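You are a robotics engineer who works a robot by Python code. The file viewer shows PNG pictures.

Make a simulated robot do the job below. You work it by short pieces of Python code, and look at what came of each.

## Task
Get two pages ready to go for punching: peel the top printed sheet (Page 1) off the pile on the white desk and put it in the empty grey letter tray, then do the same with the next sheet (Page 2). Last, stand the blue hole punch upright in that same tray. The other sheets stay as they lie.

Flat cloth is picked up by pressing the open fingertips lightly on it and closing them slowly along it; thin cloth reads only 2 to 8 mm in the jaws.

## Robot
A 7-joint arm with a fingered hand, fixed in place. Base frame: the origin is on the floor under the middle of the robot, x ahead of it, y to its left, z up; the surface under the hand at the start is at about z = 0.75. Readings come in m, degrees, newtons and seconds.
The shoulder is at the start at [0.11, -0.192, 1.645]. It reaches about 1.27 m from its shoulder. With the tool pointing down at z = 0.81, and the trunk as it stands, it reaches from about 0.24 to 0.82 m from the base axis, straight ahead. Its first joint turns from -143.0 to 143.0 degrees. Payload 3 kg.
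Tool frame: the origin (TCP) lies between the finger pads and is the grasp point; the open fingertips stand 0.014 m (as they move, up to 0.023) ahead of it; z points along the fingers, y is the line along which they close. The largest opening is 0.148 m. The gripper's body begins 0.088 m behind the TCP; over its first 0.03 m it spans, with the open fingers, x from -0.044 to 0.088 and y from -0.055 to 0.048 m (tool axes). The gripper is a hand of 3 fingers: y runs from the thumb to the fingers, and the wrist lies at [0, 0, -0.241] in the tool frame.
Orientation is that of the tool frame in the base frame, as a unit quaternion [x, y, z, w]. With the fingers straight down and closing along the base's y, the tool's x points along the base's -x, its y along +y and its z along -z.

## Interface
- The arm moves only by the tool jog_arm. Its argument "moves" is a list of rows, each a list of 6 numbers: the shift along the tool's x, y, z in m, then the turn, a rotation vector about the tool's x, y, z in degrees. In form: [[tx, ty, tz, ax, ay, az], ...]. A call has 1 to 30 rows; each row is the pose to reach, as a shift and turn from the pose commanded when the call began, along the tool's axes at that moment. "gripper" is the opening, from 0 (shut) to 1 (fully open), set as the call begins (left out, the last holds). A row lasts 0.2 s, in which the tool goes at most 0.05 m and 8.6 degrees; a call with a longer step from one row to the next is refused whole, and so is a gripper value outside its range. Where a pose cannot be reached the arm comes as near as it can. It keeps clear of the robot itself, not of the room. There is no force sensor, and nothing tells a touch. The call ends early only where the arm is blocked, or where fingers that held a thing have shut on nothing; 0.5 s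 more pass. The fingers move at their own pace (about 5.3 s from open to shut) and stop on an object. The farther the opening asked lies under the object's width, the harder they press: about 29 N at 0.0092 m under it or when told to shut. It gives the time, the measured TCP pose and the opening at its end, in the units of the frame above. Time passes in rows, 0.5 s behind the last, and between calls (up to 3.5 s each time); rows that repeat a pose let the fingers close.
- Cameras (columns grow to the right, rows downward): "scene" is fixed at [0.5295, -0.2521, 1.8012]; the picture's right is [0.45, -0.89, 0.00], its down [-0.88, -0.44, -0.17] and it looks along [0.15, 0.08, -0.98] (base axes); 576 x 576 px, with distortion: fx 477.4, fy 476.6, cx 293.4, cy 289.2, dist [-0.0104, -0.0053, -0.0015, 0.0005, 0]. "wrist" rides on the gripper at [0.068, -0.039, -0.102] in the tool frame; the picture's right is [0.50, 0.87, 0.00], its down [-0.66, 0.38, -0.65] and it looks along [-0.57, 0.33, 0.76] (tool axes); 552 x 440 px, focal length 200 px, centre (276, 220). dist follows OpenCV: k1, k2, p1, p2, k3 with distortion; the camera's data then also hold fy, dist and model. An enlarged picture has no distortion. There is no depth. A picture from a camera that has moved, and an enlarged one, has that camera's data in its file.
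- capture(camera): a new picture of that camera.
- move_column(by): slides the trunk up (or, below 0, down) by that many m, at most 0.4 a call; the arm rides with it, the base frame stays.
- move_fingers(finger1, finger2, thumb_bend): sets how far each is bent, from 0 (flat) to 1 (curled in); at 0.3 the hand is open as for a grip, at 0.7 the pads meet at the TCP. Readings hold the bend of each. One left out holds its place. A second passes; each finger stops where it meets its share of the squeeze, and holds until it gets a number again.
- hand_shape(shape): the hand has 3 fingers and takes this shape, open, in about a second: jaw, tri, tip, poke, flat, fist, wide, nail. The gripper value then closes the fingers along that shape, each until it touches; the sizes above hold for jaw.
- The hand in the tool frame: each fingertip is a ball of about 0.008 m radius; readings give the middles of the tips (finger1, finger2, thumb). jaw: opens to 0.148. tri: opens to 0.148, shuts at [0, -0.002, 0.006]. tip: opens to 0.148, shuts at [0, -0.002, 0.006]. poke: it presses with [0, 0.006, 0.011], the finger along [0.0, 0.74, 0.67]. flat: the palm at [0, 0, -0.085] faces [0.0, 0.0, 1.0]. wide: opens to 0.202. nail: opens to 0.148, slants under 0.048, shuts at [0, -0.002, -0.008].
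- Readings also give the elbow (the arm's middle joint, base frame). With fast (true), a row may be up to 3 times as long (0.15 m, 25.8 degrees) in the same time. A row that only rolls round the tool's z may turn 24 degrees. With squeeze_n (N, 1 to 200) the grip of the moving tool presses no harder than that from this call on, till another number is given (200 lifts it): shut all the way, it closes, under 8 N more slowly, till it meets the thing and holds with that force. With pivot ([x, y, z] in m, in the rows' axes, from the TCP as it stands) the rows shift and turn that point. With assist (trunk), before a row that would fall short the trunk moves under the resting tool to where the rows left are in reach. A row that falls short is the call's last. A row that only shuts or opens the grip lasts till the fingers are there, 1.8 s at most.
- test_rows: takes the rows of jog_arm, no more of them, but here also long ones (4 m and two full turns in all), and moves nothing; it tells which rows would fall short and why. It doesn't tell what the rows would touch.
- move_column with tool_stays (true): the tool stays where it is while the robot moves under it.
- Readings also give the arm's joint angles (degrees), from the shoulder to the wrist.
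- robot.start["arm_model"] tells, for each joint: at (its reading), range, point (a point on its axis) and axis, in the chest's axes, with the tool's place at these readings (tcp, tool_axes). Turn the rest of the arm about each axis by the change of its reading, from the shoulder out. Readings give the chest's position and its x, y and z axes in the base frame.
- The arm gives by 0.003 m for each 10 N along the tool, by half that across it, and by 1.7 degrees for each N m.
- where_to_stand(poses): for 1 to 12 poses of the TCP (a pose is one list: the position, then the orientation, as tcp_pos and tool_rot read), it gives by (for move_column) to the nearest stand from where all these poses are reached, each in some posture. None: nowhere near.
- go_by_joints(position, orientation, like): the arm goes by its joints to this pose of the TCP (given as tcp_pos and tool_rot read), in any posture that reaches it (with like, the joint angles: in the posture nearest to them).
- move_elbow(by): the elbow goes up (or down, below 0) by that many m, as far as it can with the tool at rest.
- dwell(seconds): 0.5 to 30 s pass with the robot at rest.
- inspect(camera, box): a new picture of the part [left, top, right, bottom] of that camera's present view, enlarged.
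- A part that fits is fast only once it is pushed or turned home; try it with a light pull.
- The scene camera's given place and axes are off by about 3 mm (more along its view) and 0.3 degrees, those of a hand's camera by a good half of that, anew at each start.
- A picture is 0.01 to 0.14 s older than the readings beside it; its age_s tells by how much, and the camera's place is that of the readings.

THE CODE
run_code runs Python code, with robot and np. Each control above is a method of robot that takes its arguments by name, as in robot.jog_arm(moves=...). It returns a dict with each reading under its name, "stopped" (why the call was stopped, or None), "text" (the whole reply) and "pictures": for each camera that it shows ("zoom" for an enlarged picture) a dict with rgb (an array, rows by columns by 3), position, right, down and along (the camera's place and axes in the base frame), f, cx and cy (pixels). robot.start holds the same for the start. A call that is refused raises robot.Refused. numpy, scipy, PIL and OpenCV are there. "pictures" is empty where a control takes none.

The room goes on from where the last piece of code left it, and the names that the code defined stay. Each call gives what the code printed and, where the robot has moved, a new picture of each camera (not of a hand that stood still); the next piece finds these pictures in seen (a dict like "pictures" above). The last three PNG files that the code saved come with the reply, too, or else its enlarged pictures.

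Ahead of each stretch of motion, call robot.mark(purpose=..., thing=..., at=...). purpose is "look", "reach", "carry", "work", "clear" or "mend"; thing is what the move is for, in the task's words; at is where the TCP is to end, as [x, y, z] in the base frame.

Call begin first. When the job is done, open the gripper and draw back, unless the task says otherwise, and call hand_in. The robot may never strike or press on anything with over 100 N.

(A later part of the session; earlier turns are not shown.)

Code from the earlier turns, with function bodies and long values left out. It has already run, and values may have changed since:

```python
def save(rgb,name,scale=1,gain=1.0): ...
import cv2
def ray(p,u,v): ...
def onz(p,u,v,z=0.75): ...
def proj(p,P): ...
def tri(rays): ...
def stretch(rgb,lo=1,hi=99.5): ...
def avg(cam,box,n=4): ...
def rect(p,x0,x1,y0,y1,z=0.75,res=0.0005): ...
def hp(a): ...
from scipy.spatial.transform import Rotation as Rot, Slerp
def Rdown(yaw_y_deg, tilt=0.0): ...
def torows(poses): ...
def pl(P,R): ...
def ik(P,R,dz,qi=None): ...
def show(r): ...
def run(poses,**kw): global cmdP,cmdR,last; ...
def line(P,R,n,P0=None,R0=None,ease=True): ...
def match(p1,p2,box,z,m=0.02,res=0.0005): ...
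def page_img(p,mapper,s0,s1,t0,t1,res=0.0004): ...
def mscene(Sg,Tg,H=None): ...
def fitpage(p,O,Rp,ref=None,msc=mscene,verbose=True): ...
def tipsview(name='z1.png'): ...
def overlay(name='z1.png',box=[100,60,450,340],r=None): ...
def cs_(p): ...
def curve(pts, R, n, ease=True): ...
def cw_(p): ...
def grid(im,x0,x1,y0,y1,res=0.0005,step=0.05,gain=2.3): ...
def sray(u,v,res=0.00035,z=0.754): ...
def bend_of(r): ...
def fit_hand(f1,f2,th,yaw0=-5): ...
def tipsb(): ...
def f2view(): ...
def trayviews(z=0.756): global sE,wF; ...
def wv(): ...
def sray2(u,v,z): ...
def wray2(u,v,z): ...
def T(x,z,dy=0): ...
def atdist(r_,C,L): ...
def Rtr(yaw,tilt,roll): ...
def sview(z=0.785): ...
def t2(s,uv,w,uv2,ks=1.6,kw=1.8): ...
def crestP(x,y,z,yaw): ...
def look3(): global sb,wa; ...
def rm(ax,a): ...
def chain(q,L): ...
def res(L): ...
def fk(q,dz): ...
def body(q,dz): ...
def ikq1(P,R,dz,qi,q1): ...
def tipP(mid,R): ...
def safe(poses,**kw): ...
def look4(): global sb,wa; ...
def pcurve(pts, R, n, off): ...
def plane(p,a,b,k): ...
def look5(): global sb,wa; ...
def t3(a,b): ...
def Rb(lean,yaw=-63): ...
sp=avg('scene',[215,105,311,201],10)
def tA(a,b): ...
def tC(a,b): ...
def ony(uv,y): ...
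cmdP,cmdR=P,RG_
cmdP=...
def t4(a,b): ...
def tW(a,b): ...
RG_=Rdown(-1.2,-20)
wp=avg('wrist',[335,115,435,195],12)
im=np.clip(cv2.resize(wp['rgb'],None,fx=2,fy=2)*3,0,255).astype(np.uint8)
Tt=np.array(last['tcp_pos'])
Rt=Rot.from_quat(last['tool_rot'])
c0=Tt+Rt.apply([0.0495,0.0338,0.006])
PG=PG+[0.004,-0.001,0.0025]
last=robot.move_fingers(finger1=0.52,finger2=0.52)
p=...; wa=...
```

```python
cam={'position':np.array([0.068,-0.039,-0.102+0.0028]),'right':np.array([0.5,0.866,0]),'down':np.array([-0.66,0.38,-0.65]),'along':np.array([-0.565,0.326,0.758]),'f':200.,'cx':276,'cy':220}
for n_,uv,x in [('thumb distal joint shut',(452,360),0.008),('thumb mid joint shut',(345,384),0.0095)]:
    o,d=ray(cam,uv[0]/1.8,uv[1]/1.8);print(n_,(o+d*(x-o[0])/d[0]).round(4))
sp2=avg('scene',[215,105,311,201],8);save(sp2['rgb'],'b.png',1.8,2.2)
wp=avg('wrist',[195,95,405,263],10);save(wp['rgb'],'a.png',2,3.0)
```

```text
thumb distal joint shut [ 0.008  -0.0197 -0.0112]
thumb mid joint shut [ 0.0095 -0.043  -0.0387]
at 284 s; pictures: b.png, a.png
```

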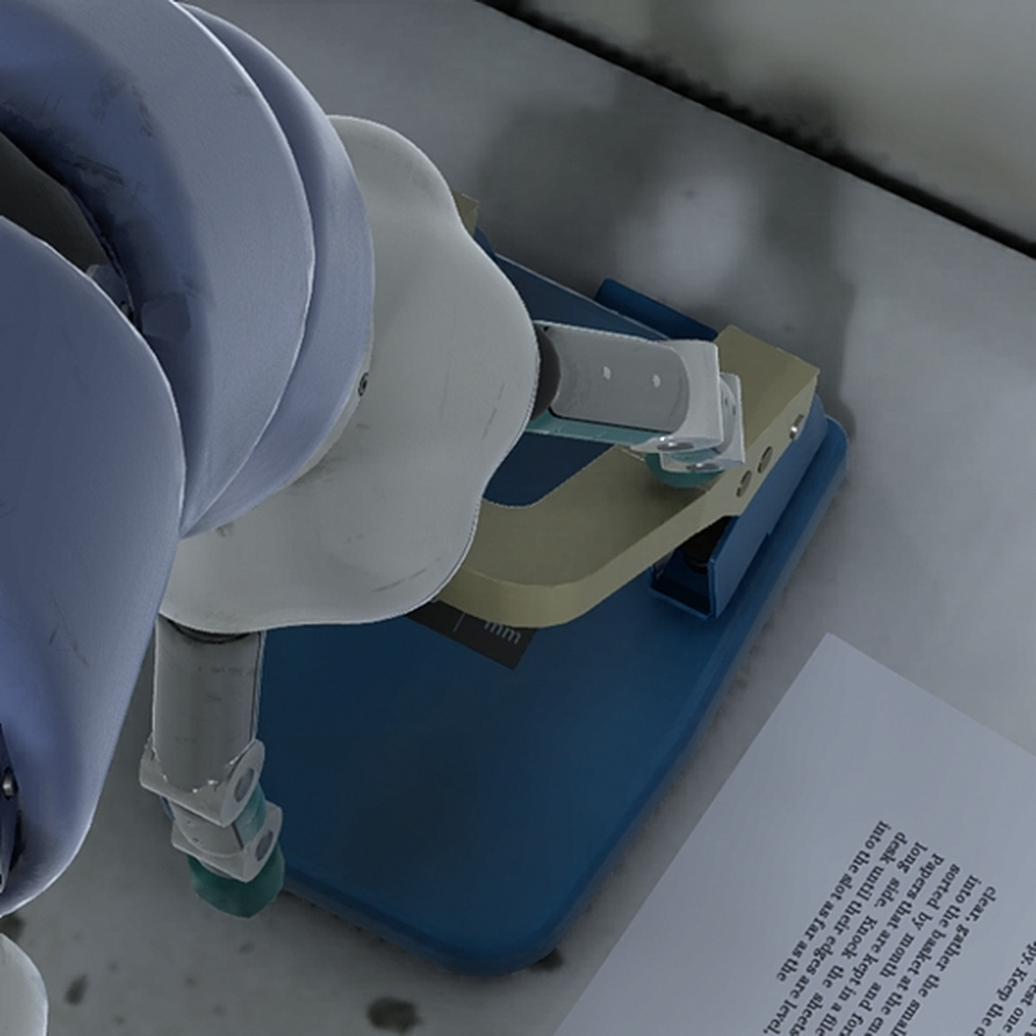

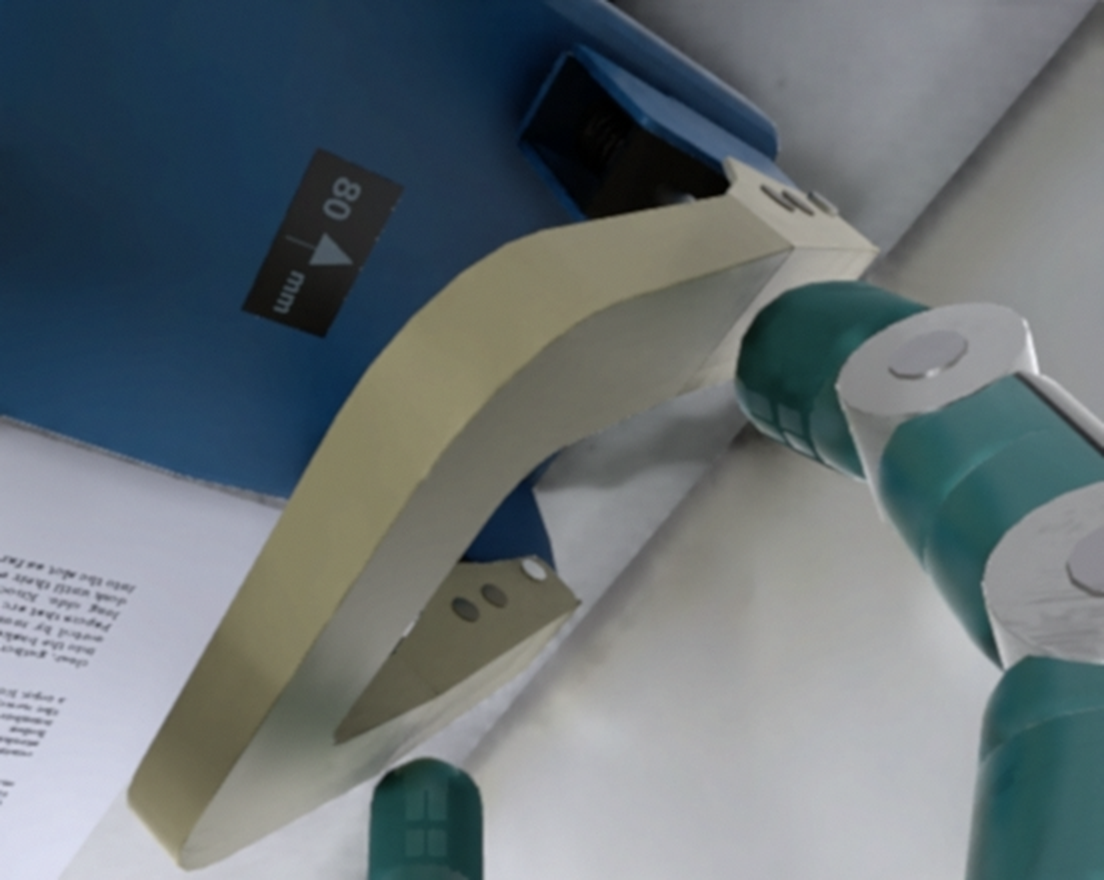

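```python
print('label',t2(sp2,(513,669),wp,(242,309),1.8,2.0),'R far inner',t2(sp2,(729,325),wp,(580,602),1.8,2.0))
sh=onz(cs_(sp2),513/1.8,669/1.8,0.765)-onz(cs_(sp),542/1.8,626/1.8,0.765);print(sh)
S=cs_(sp);S['position']=S['position']+sh;W=cw_(wp)
def edge(sa,sb_,uvs):
    o,n=plane(S,sa,sb_,1.8);out=[]
    for uv in uvs:
        oo,d=ray(W,uv[0]/2,uv[1]/2);out.append((oo+d*((o-oo)@n)/(d@n)).round(4))
    return out
print('front top',edge((262,410),(520,535),[(425,480),(345,600),(265,712)]))
print('front low',edge((250,442),(520,572),[(325,437),(262,540),(200,648)]))
print('inner top',edge((352,370),(520,456),[(490,520),(440,588),(390,657)]))
```

```text
label (array([0.906, 0.019, 0.763]), array([0.0002, 0.0002])) R far inner (array([0.977, 0.003, 0.806]), array([0.0002, 0.0002]))
[-0.0115  0.001   0.    ]
front top [array([0.8783, 0.0655, 0.8741]), array([0.8785, 0.052 , 0.8734]), array([0.8792, 0.0347, 0.8711])]
front low [array([0.876 , 0.0596, 0.8624]), array([0.8771, 0.0452, 0.8593]), array([0.8776, 0.0283, 0.8576])]
inner top [array([0.9003, 0.0519, 0.8574]), array([0.9   , 0.0419, 0.8575]), array([0.8995, 0.0309, 0.8578])]
at 284 s; pictures: none, as the robot has not moved
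```

```python
RC=Rdown(-1.2,-27);I0=np.array([0.8967,0.032,0.853]);IT=np.array([0,-0.0046,-0.009])
PC=I0-RC.apply(IT)+[0.001,-0.001,0];print(PC)
robot.mark(purpose='mend',thing='blue hole punch (grip anew by its handle)',at=PC.tolist())
if safe(line(PC+[0.005,0,0.008],RC,2)):
    last=robot.move_fingers(finger1=0.665,finger2=0.665,thumb_bend=0.58);show(last);print(tipsb())
    wa=avg('wrist',[0,0,552,440],4);save(wa['rgb'],'a.png',2,2.8)
    p=avg('scene',[215,105,311,201],6);save(p['rgb'],'b.png',1.6,2.2)
```

```text
[0.9059 0.0308 0.8471]
t 285.6 tcp [0.9103, 0.0316, 0.8557] err mm [-0.6  0.8  0.6] rot err [ 0.01  0.14 -0.08] grip 0.106 bend [0.46, 0.46, 0.33] stopped None
   tips [[0.0429, 0.0261, 0.0104], [-0.0432, 0.0261, 0.0113], [-0.0002, -0.0871, 0.0039]] q [6.1, 14.5, -17.8, 11.7, -34.0, -23.4, 19.9] trunk [-0.705, 0.185]
t 286.5 tcp [0.9102, 0.0317, 0.8555] err mm [-0.7  0.9  0.4] rot err [ 0.26  0.08 -0.18] grip 0.0329 bend [0.65, 0.65, 0.57] stopped None
   tips [[0.0144, 0.0081, 0.0061], [-0.0147, 0.0084, 0.0057], [-0.0001, -0.0373, 0.0081]] q [6.1, 14.5, -17.8, 11.7, -34.0, -23.4, 19.9] trunk [-0.705, 0.185]
[[0.9204 0.0459 0.8537]
 [0.92   0.0168 0.8542]
 [0.8805 0.0321 0.8315]]
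at 287 s; pictures: scene, wrist, a.png, b.png
```

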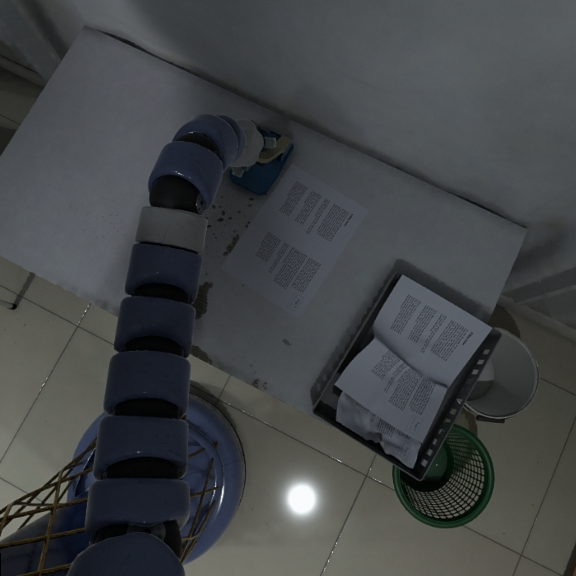

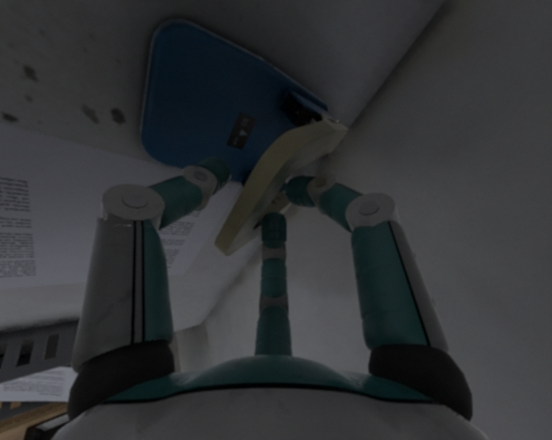

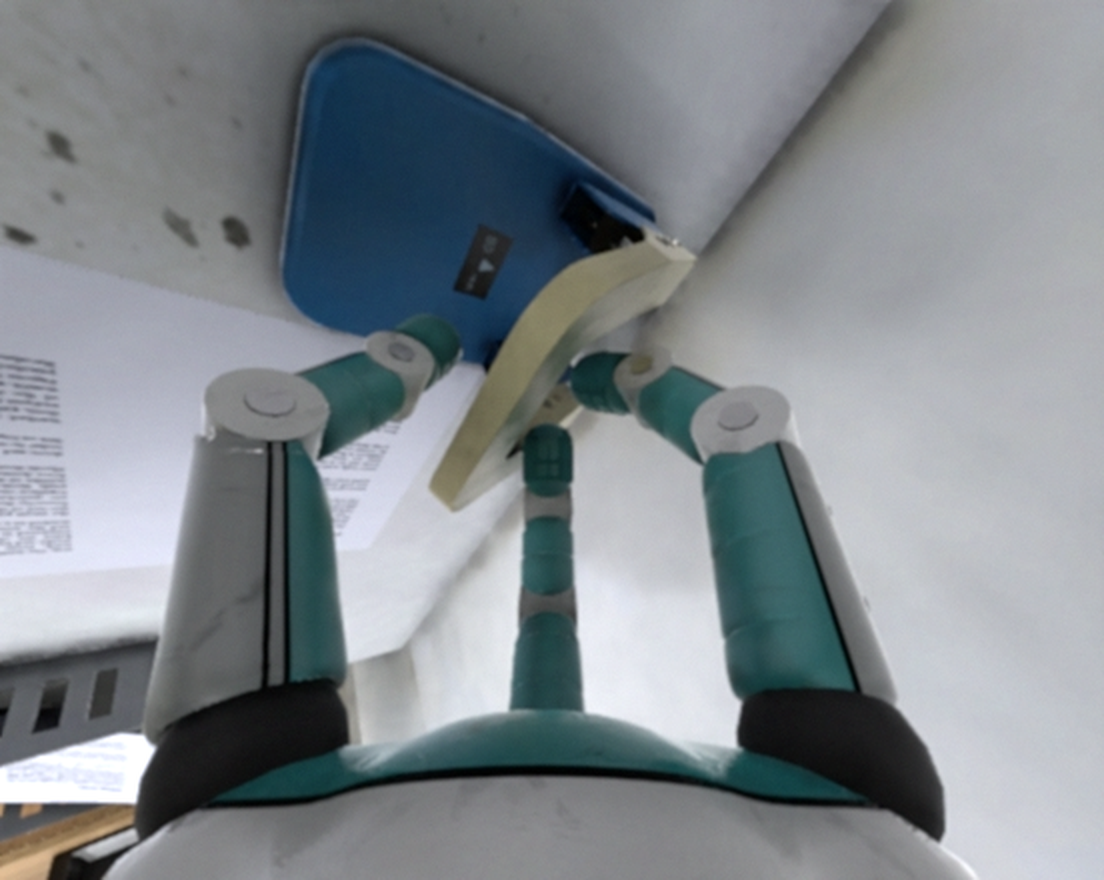

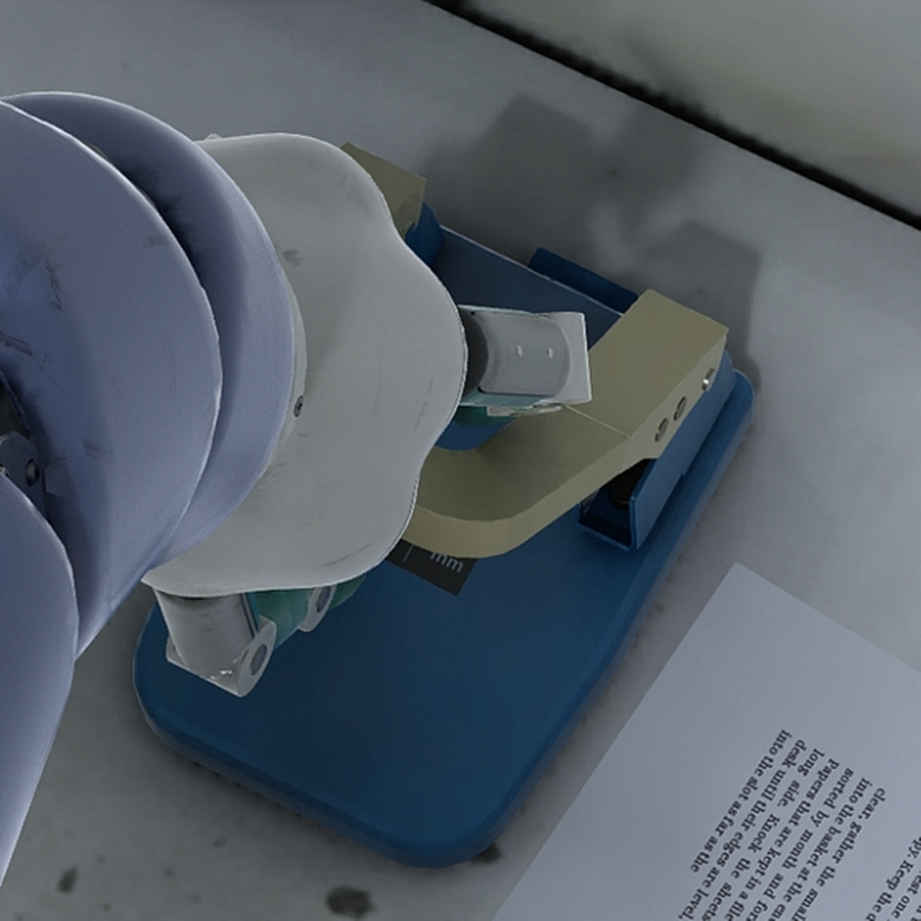

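```python
run(line(PC,RC,2))
run([(PC,RC)]*3,gripper=0.0,squeeze_n=40);print(tipsb());print(last['text'])
wa=avg('wrist',[0,0,552,440],4);save(wa['rgb'],'a.png',2,2.8)
p=avg('scene',[215,105,311,201],6);save(p['rgb'],'b.png',1.6,2.2)
```

```text
t 287.5 tcp [0.9044, 0.0304, 0.8469] err mm [-1.5 -0.4 -0.2] rot err [ 0.26  0.08 -0.18] grip 0.0269 bend [0.66, 0.66, 0.58] stopped None
   tips [[0.0133, 0.0086, 0.0069], [-0.0129, 0.0079, 0.0061], [0.0002, -0.032, 0.006]] q [5.9, 14.1, -17.7, 11.8, -34.2, -23.2, 19.7] trunk [-0.705, 0.185]
t 290.4 tcp [0.905, 0.0313, 0.8455] err mm [-0.9  0.5 -1.6] rot err [0.17 0.1  0.07] grip 0.0 bend [0.71, 0.71, 0.69] stopped None
   tips [[0.0048, 0.0021, 0.0058], [-0.0044, 0.0019, 0.006], [-0.0001, -0.0071, 0.0047]] q [5.8, 14.1, -17.7, 11.9, -34.3, -23.2, 19.7] trunk [-0.705, 0.185]
[[0.9096 0.036  0.8413]
 [0.9093 0.0268 0.841 ]
 [0.9008 0.0313 0.8381]]
time_s: 290.4
tcp_pos: [0.905, 0.0313, 0.8455]
tool_rot: [0.695, 0.68, 0.163, 0.165]
grip_width: 0.0
shape: wide
bend: [0.71, 0.71, 0.69]
fingertips: [[0.0048, 0.0021, 0.0058], [-0.0044, 0.0019, 0.006], [-0.0001, -0.0071, 0.0047]]
joint angles: [5.8, 14.1, -17.7, 11.9, -34.3, -23.2, 19.7]
elbow: [0.5201, -0.0398, 1.1276]
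joints allow a turn about the tool's z of: [150.0, -240.0]
trunk travel left (down, up): [-0.705, 0.185]
chest position: [0.0029, -0.001, 1.5015]
chest axes: [[1.0, 0.0, -0.0021], [0.0, 1.0, 0.0007], [0.0021, -0.0007, 1.0]]
at 290 s; pictures: scene, wrist, a.png, b.png
```

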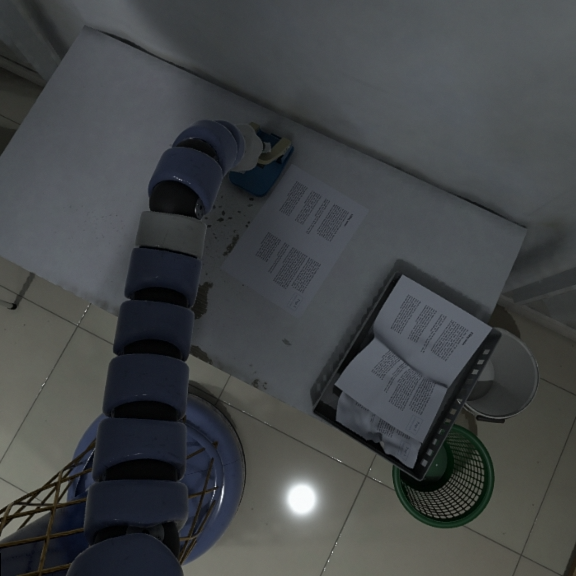

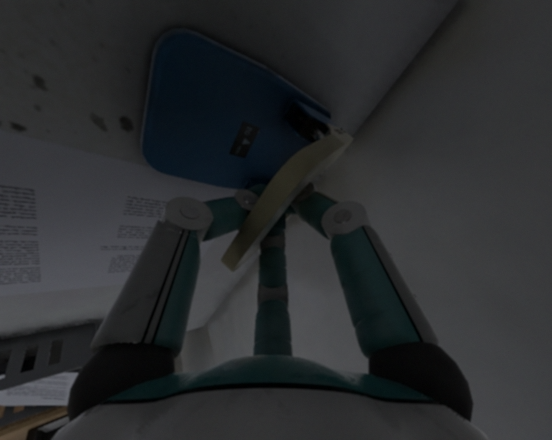

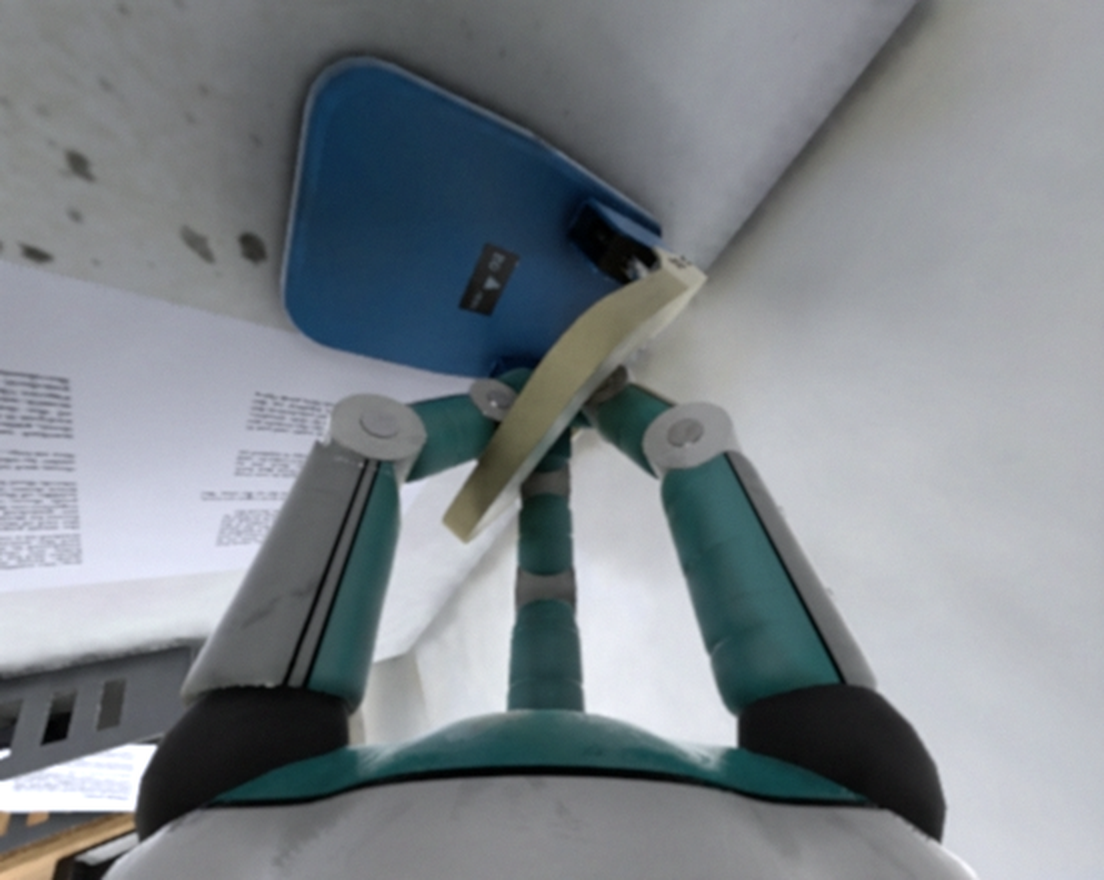

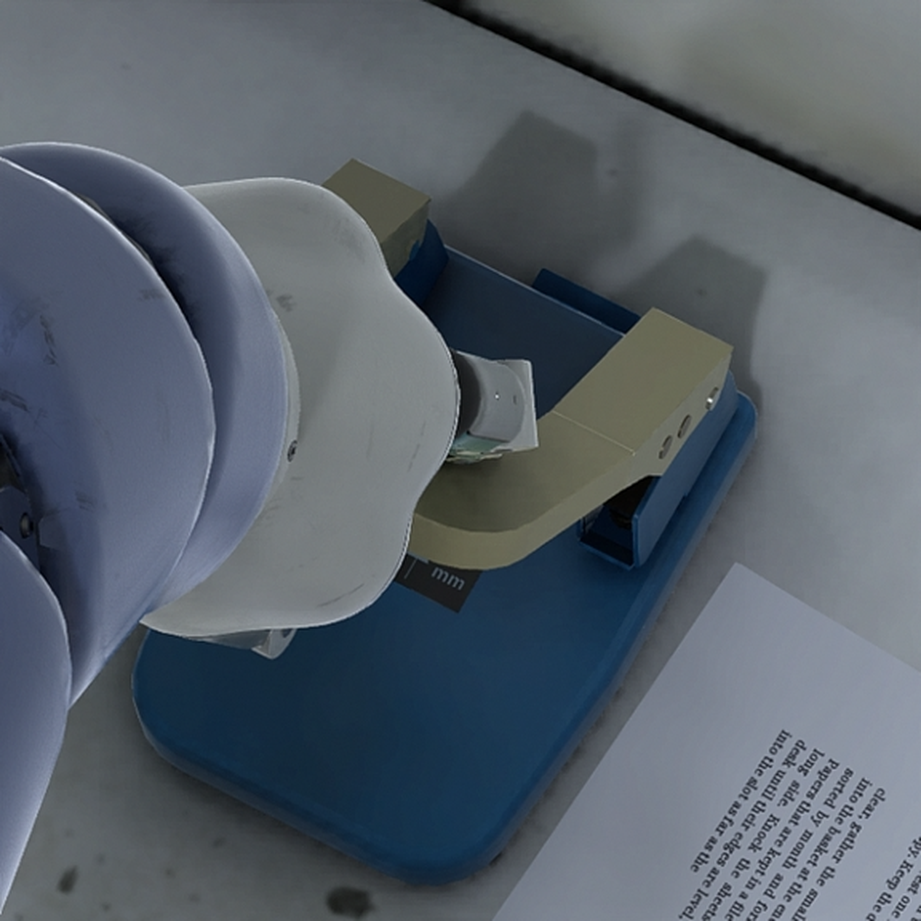

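```python
print(cmdP, cmdR)
s=robot.capture(camera='scene'); w=robot.capture(camera='wrist')
save(s['pictures']['scene']['rgb'],'s.png',1.6,1.0)
save(w['pictures']['wrist']['rgb'],'w.png',1.8,1.0)
z=robot.inspect(camera='scene',box=[200,90,330,220])
save(z['pictures']['zoom']['rgb'],'z.png',1.6,1.0)
```

```text
[0.9059 0.0308 0.8471] Rotation.from_matrix(array([[ 0.0209,  0.8908,  0.4539],
                            [ 0.9998, -0.0187, -0.0095],
                            [ 0.    ,  0.454 , -0.891 ]]))
at 290 s; pictures: s.png, w.png, z.png
```

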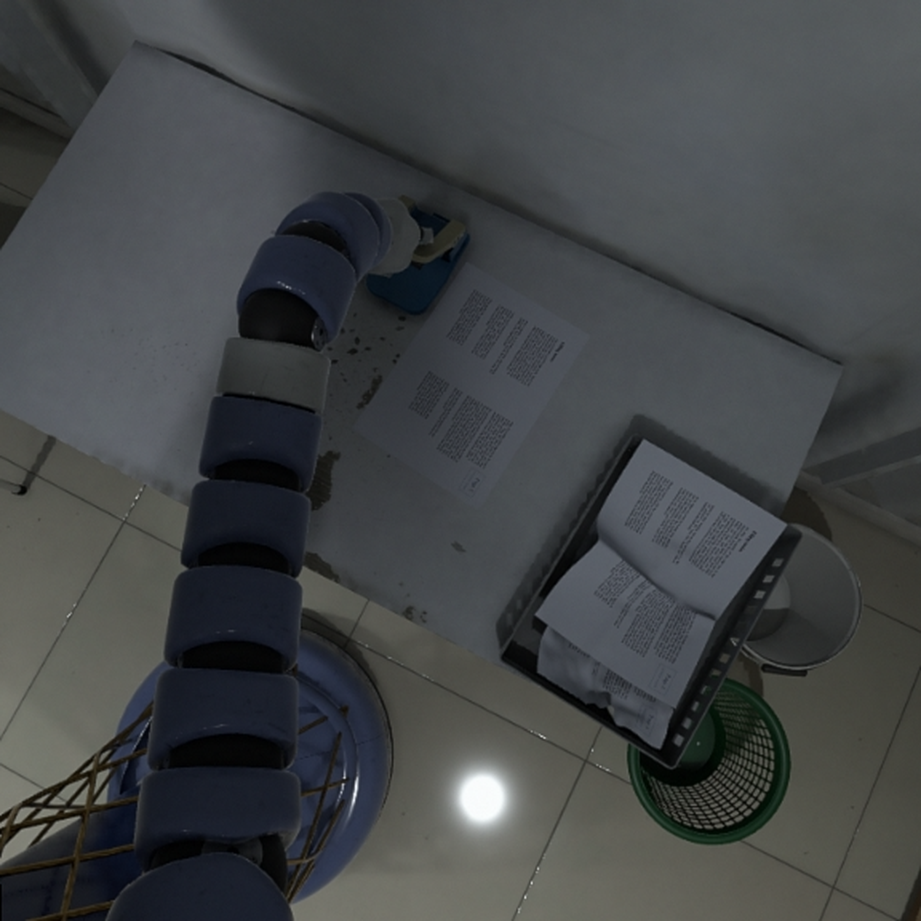

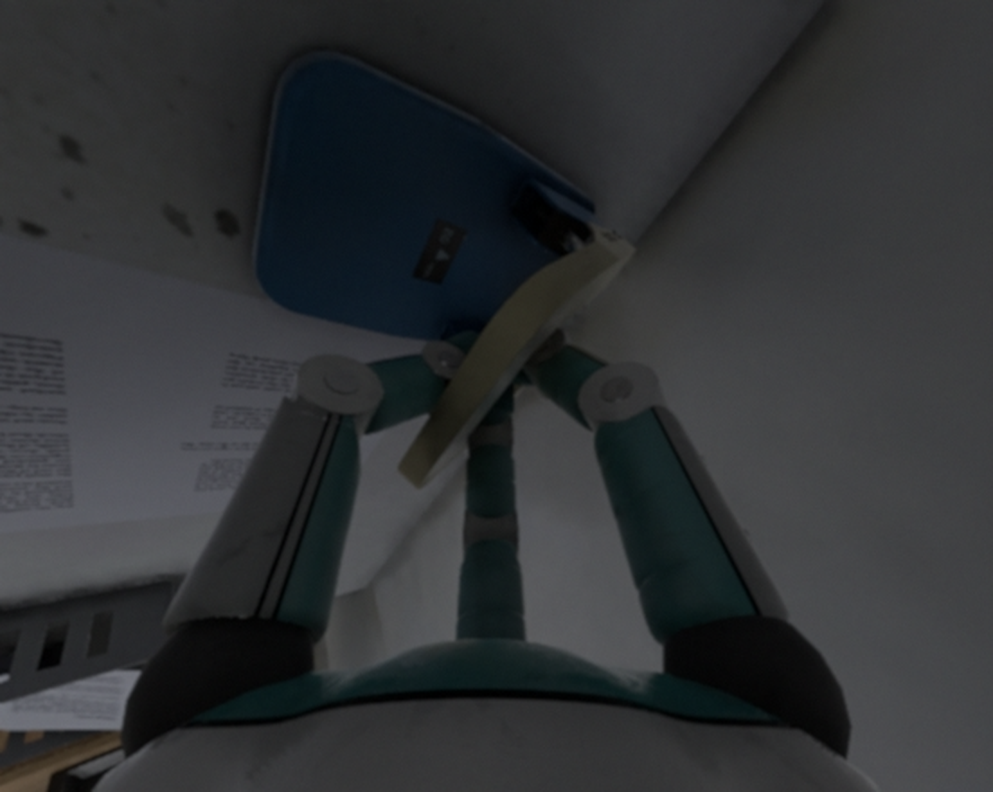

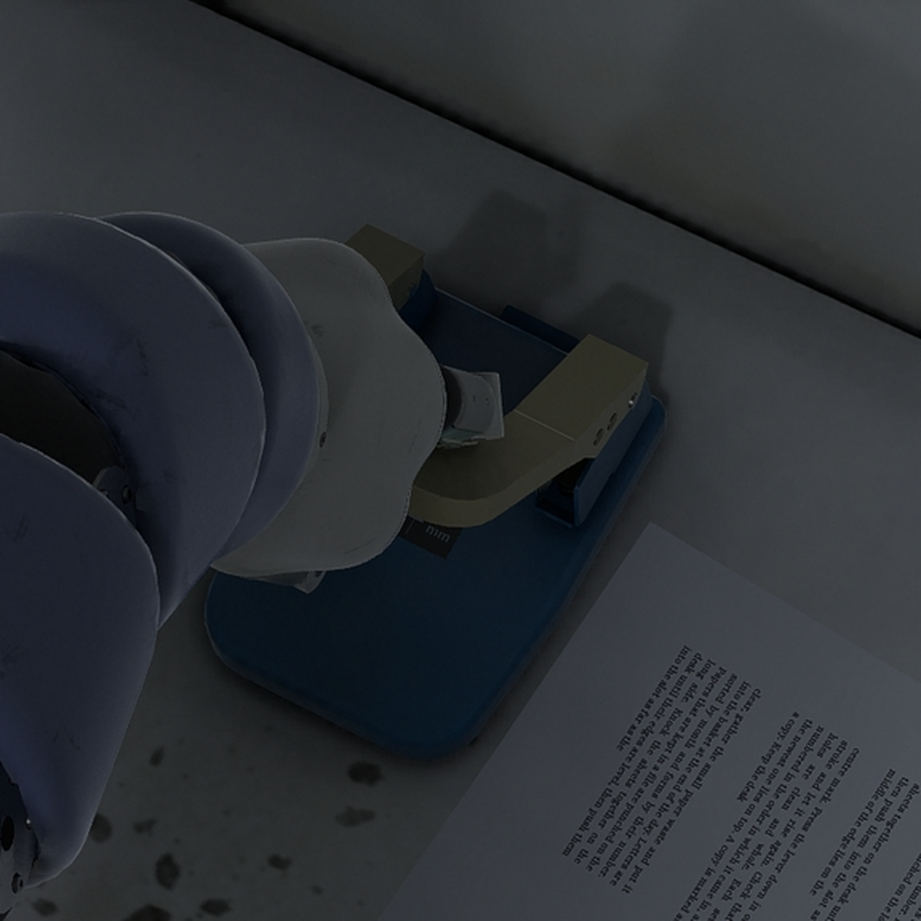

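```python
PL=np.array([0.915,0.043,0.925])
robot.mark(purpose='carry',thing='blue hole punch',at=[0.612,-0.462,0.856])
r=safe(curve([cmdP+[0.004,0.002,0.02],cmdP+[0.018,0.012,0.045],PL],cmdR,14))
w=robot.capture(camera='wrist')
save(w['pictures']['wrist']['rgb'],'w.png',1.8,1.6)
z=robot.inspect(camera='scene',box=[180,60,330,210])
save(z['pictures']['zoom']['rgb'],'z.png',1.6,1.6)
```

```text
t 293.6 tcp [0.9157, 0.043, 0.9249] err mm [ 0.7  0.  -0.1] rot err [ 0.17  0.14 -0.08] grip 0.0 bend [0.71, 0.71, 0.69] stopped None
   tips [[0.0048, 0.0021, 0.0058], [-0.0044, 0.0019, 0.006], [-0.0001, -0.0071, 0.0047]] q [4.5, 14.9, -19.1, 14.0, -35.2, -26.7, 17.2] trunk [-0.705, 0.185]
at 294 s; pictures: scene, wrist, w.png, z.png
```

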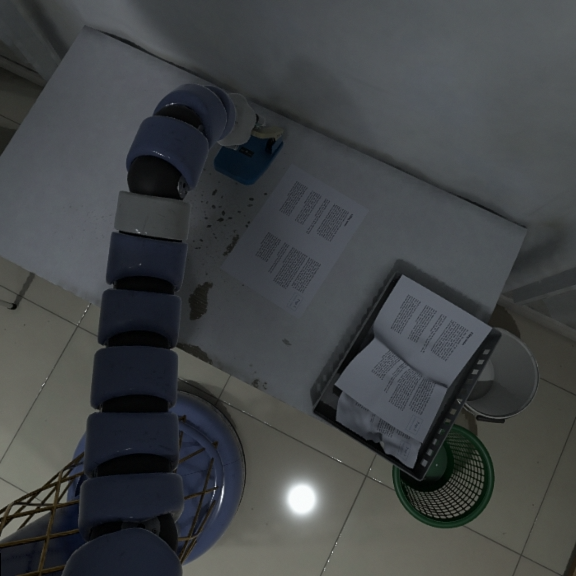

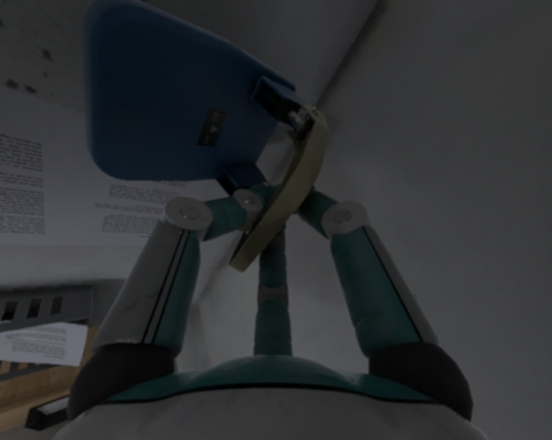

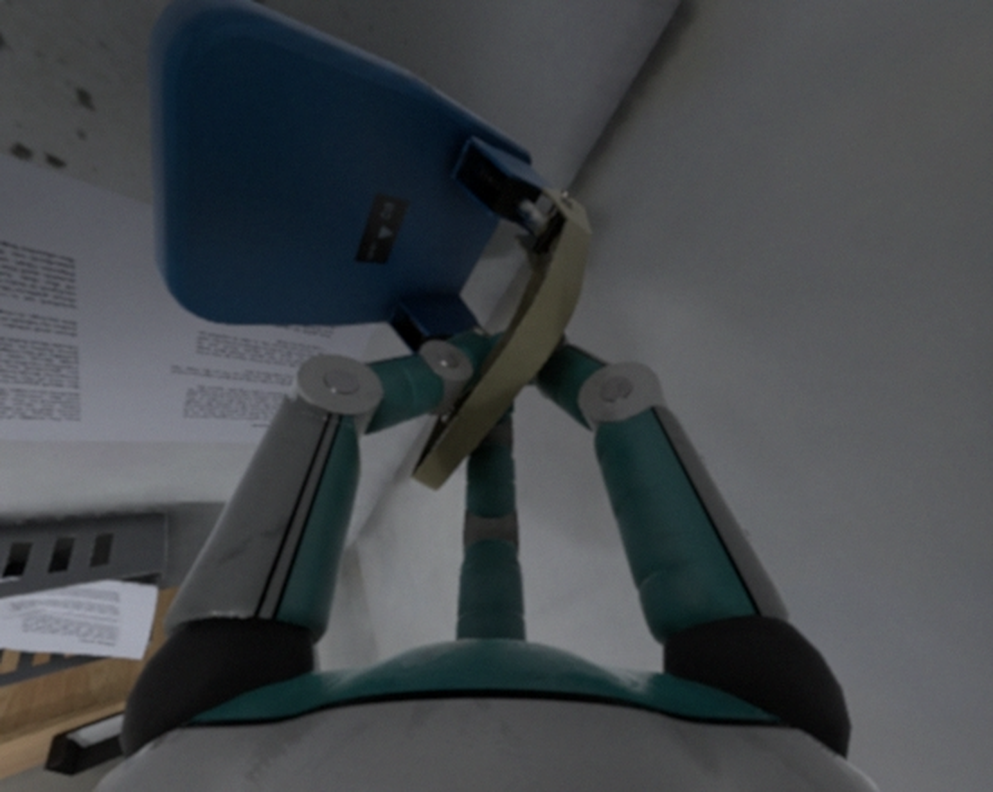

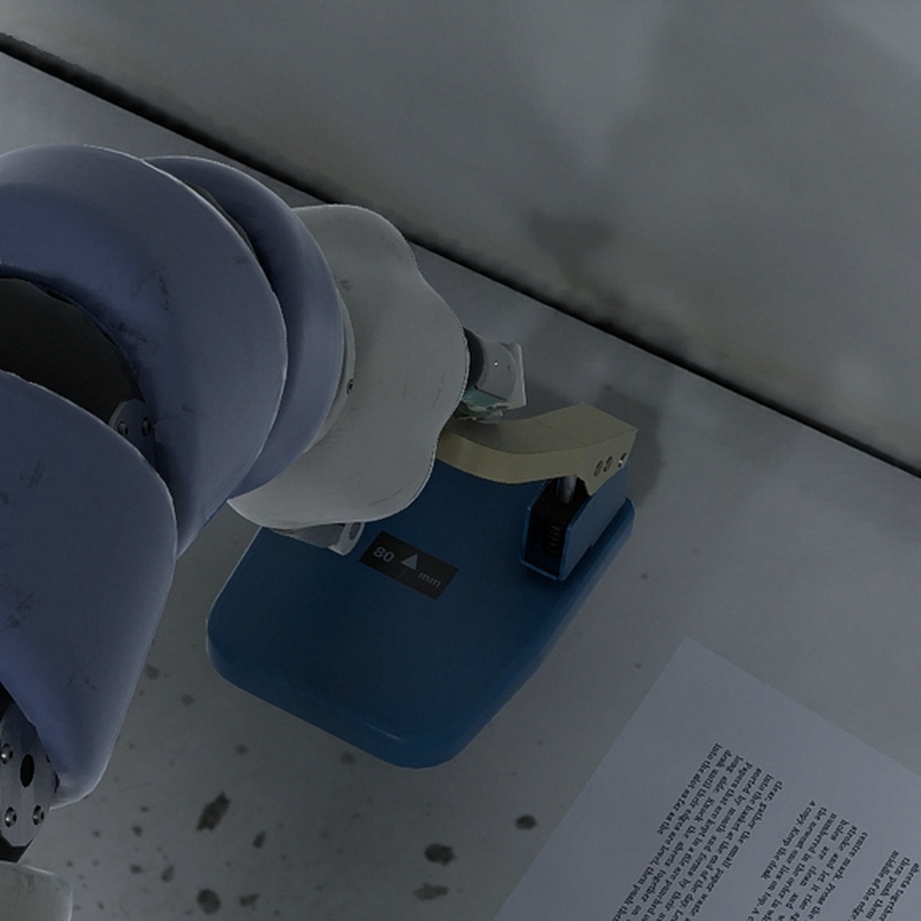

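```python
zs=avg('scene',[180,60,330,210],4)
wp=robot.capture(camera='wrist')['pictures']['wrist']
ws=[robot.capture(camera='wrist')['pictures']['wrist']['rgb'].astype(float) for i in range(5)]
print([np.abs(ws[i]-ws[0]).mean() for i in range(5)])
wp=dict(wp);wp['rgb']=np.mean(ws,0)
save(zs['rgb'],'z.png',1.6,2.0);save(wp['rgb'],'w.png',1.8,2.0)
```

```text
[np.float64(0.0), np.float64(1.5448053908651735), np.float64(1.8513120333772508), np.float64(1.0010389218269653), np.float64(1.1165321695213)]
at 294 s; pictures: z.png, w.png
```

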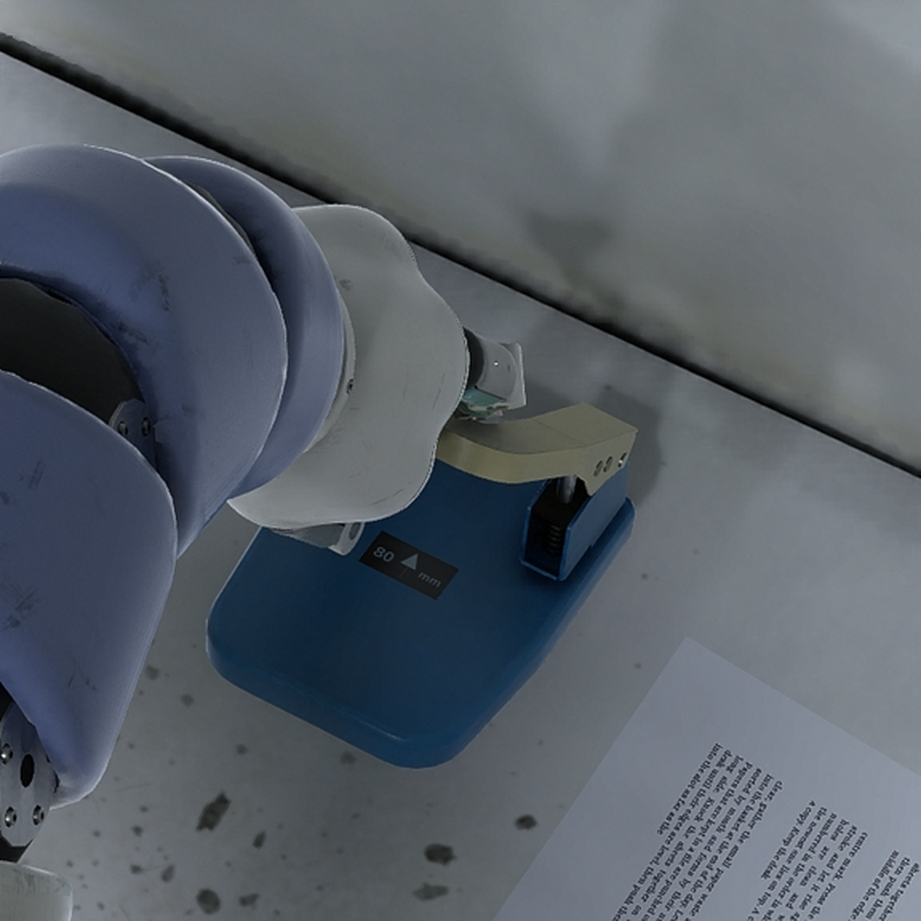

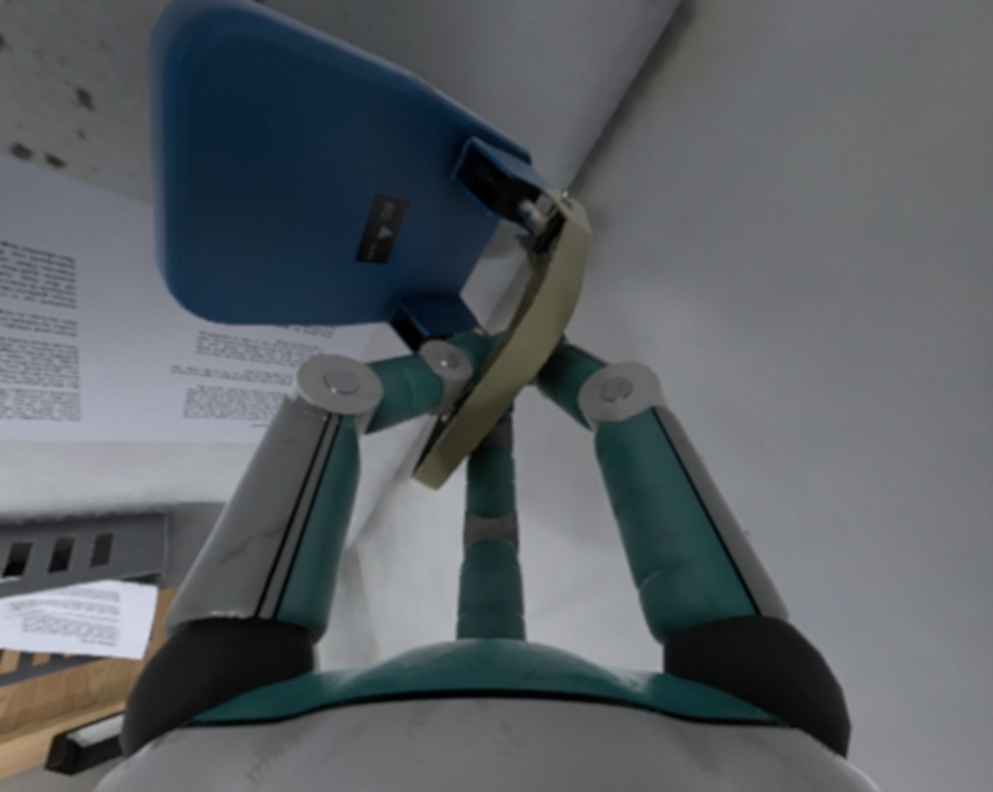

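```python
pr={'tri':((411,562),(384,233)),'lab NL':((359,559),(375,194)),'lab NR':((437,600),(355,261)),'lab FR':((459,568),(386,263)),'lab FL':((381,531),(408,199)),'Rblock near-left foot':((521,560),(398,301))}
for k,(a,b) in pr.items(): print(k,t2(zs,a,wp,b))
RT=Rdown(-5,-27)
PH=T(0.615,1.02)
poses=curve([cmdP+[-0.01,-0.005,0.09],np.array([0.84,-0.2,1.05]),PH+[0.02,0.06,0.02],PH],RT,30)
print([p.round(3).tolist() for p,_ in poses])
print(max(np.linalg.norm(poses[i+1][0]-poses[i][0]) for i in range(29)))
print(robot.test_rows(moves=torows(poses))['text'])
print(robot.test_rows(moves=torows(poses[::2]+[(PH,RT),(T(0.64,0.95),RT),(T(0.64,0.89),RT),(T(0.61,0.852),RT),(T(0.56,0.96),RT)]))['text'])
```

```text
tri (array([0.892, 0.045, 0.842]), array([0.0004, 0.0004]))
lab NL (array([0.883, 0.06 , 0.846]), array([0.0006, 0.0006]))
lab NR (array([0.883, 0.03 , 0.843]), array([0.0001, 0.0001]))
lab FR (array([0.899, 0.03 , 0.838]), array([0.0006, 0.0006]))
lab FL (array([0.899, 0.061, 0.838]), array([0.0007, 0.0007]))
Rblock near-left foot (array([0.911, 0.011, 0.839]), array([0.0006, 0.0006]))
[[0.914, 0.042, 0.93], [0.913, 0.041, 0.937], [0.912, 0.038, 0.944], [0.909, 0.032, 0.952], [0.906, 0.025, 0.961], [0.902, 0.015, 0.97], [0.896, 0.002, 0.978], [0.889, -0.014, 0.987], [0.881, -0.033, 0.995], [0.871, -0.055, 1.003], [0.859, -0.079, 1.01], [0.845, -0.105, 1.016], [0.83, -0.133, 1.021], [0.813, -0.162, 1.025], [0.796, -0.192, 1.029], [0.777, -0.222, 1.032], [0.758, -0.252, 1.034], [0.739, -0.28, 1.035], [0.72, -0.308, 1.035], [0.702, -0.333, 1.035], [0.685, -0.356, 1.034], [0.67, -0.377, 1.033], [0.657, -0.396, 1.031], [0.645, -0.412, 1.03], [0.636, -0.425, 1.028], [0.628, -0.437, 1.026], [0.623, -0.446, 1.024], [0.619, -0.453, 1.023], [0.616, -0.458, 1.021], [0.615, -0.462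, 1.02]]
0.03535971660367621
every row is in reach
fingertips at the last pose, as now bent (base frame): [[0.62, -0.457, 1.016], [0.619, -0.467, 1.016], [0.611, -0.462, 1.012]]
every row is in reach
fingertips at the last pose, as now bent (base frame): [[0.565, -0.453, 0.956], [0.564, -0.463, 0.956], [0.556, -0.457, 0.952]]
at 294 s; pictures: scene, wrist
```

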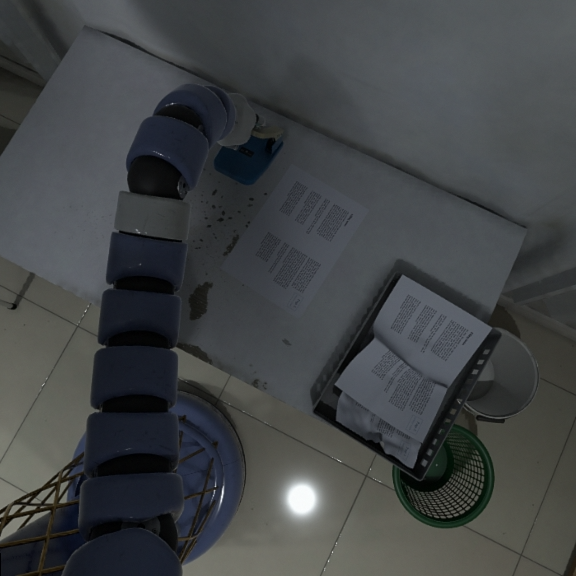

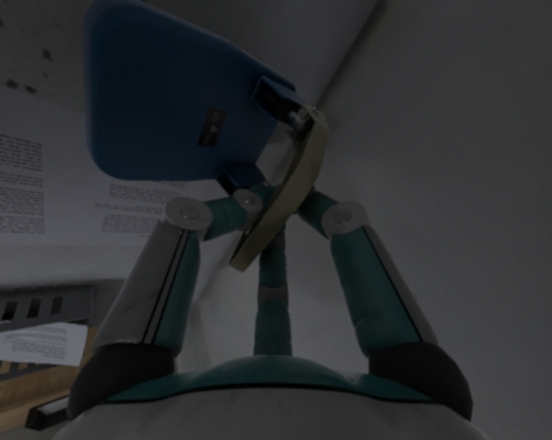

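```python
PH=T(0.667,0.975)
robot.mark(purpose='carry',thing='blue hole punch',at=T(0.627,0.853).tolist())
poses=curve([cmdP+[-0.01,-0.005,0.07],np.array([0.84,-0.2,1.02]),PH+[0.01,0.04,0.06],PH],RT,30)
r=safe(poses)
look5()
```

```text
t 300.1 tcp [0.6669, -0.4661, 0.9742] err mm [-0.1  0.5 -0.8] rot err [ 0.24  0.3  -0.09] grip 0.0 bend [0.71, 0.71, 0.69] stopped None
   tips [[0.0048, 0.0021, 0.0058], [-0.0044, 0.0019, 0.006], [-0.0001, -0.0071, 0.0047]] q [39.4, 5.2, -28.7, 31.7, -45.6, -36.8, -58.8] trunk [-0.705, 0.185]
at 300 s; pictures: scene, wrist, z3.png, b.png, a.png
```

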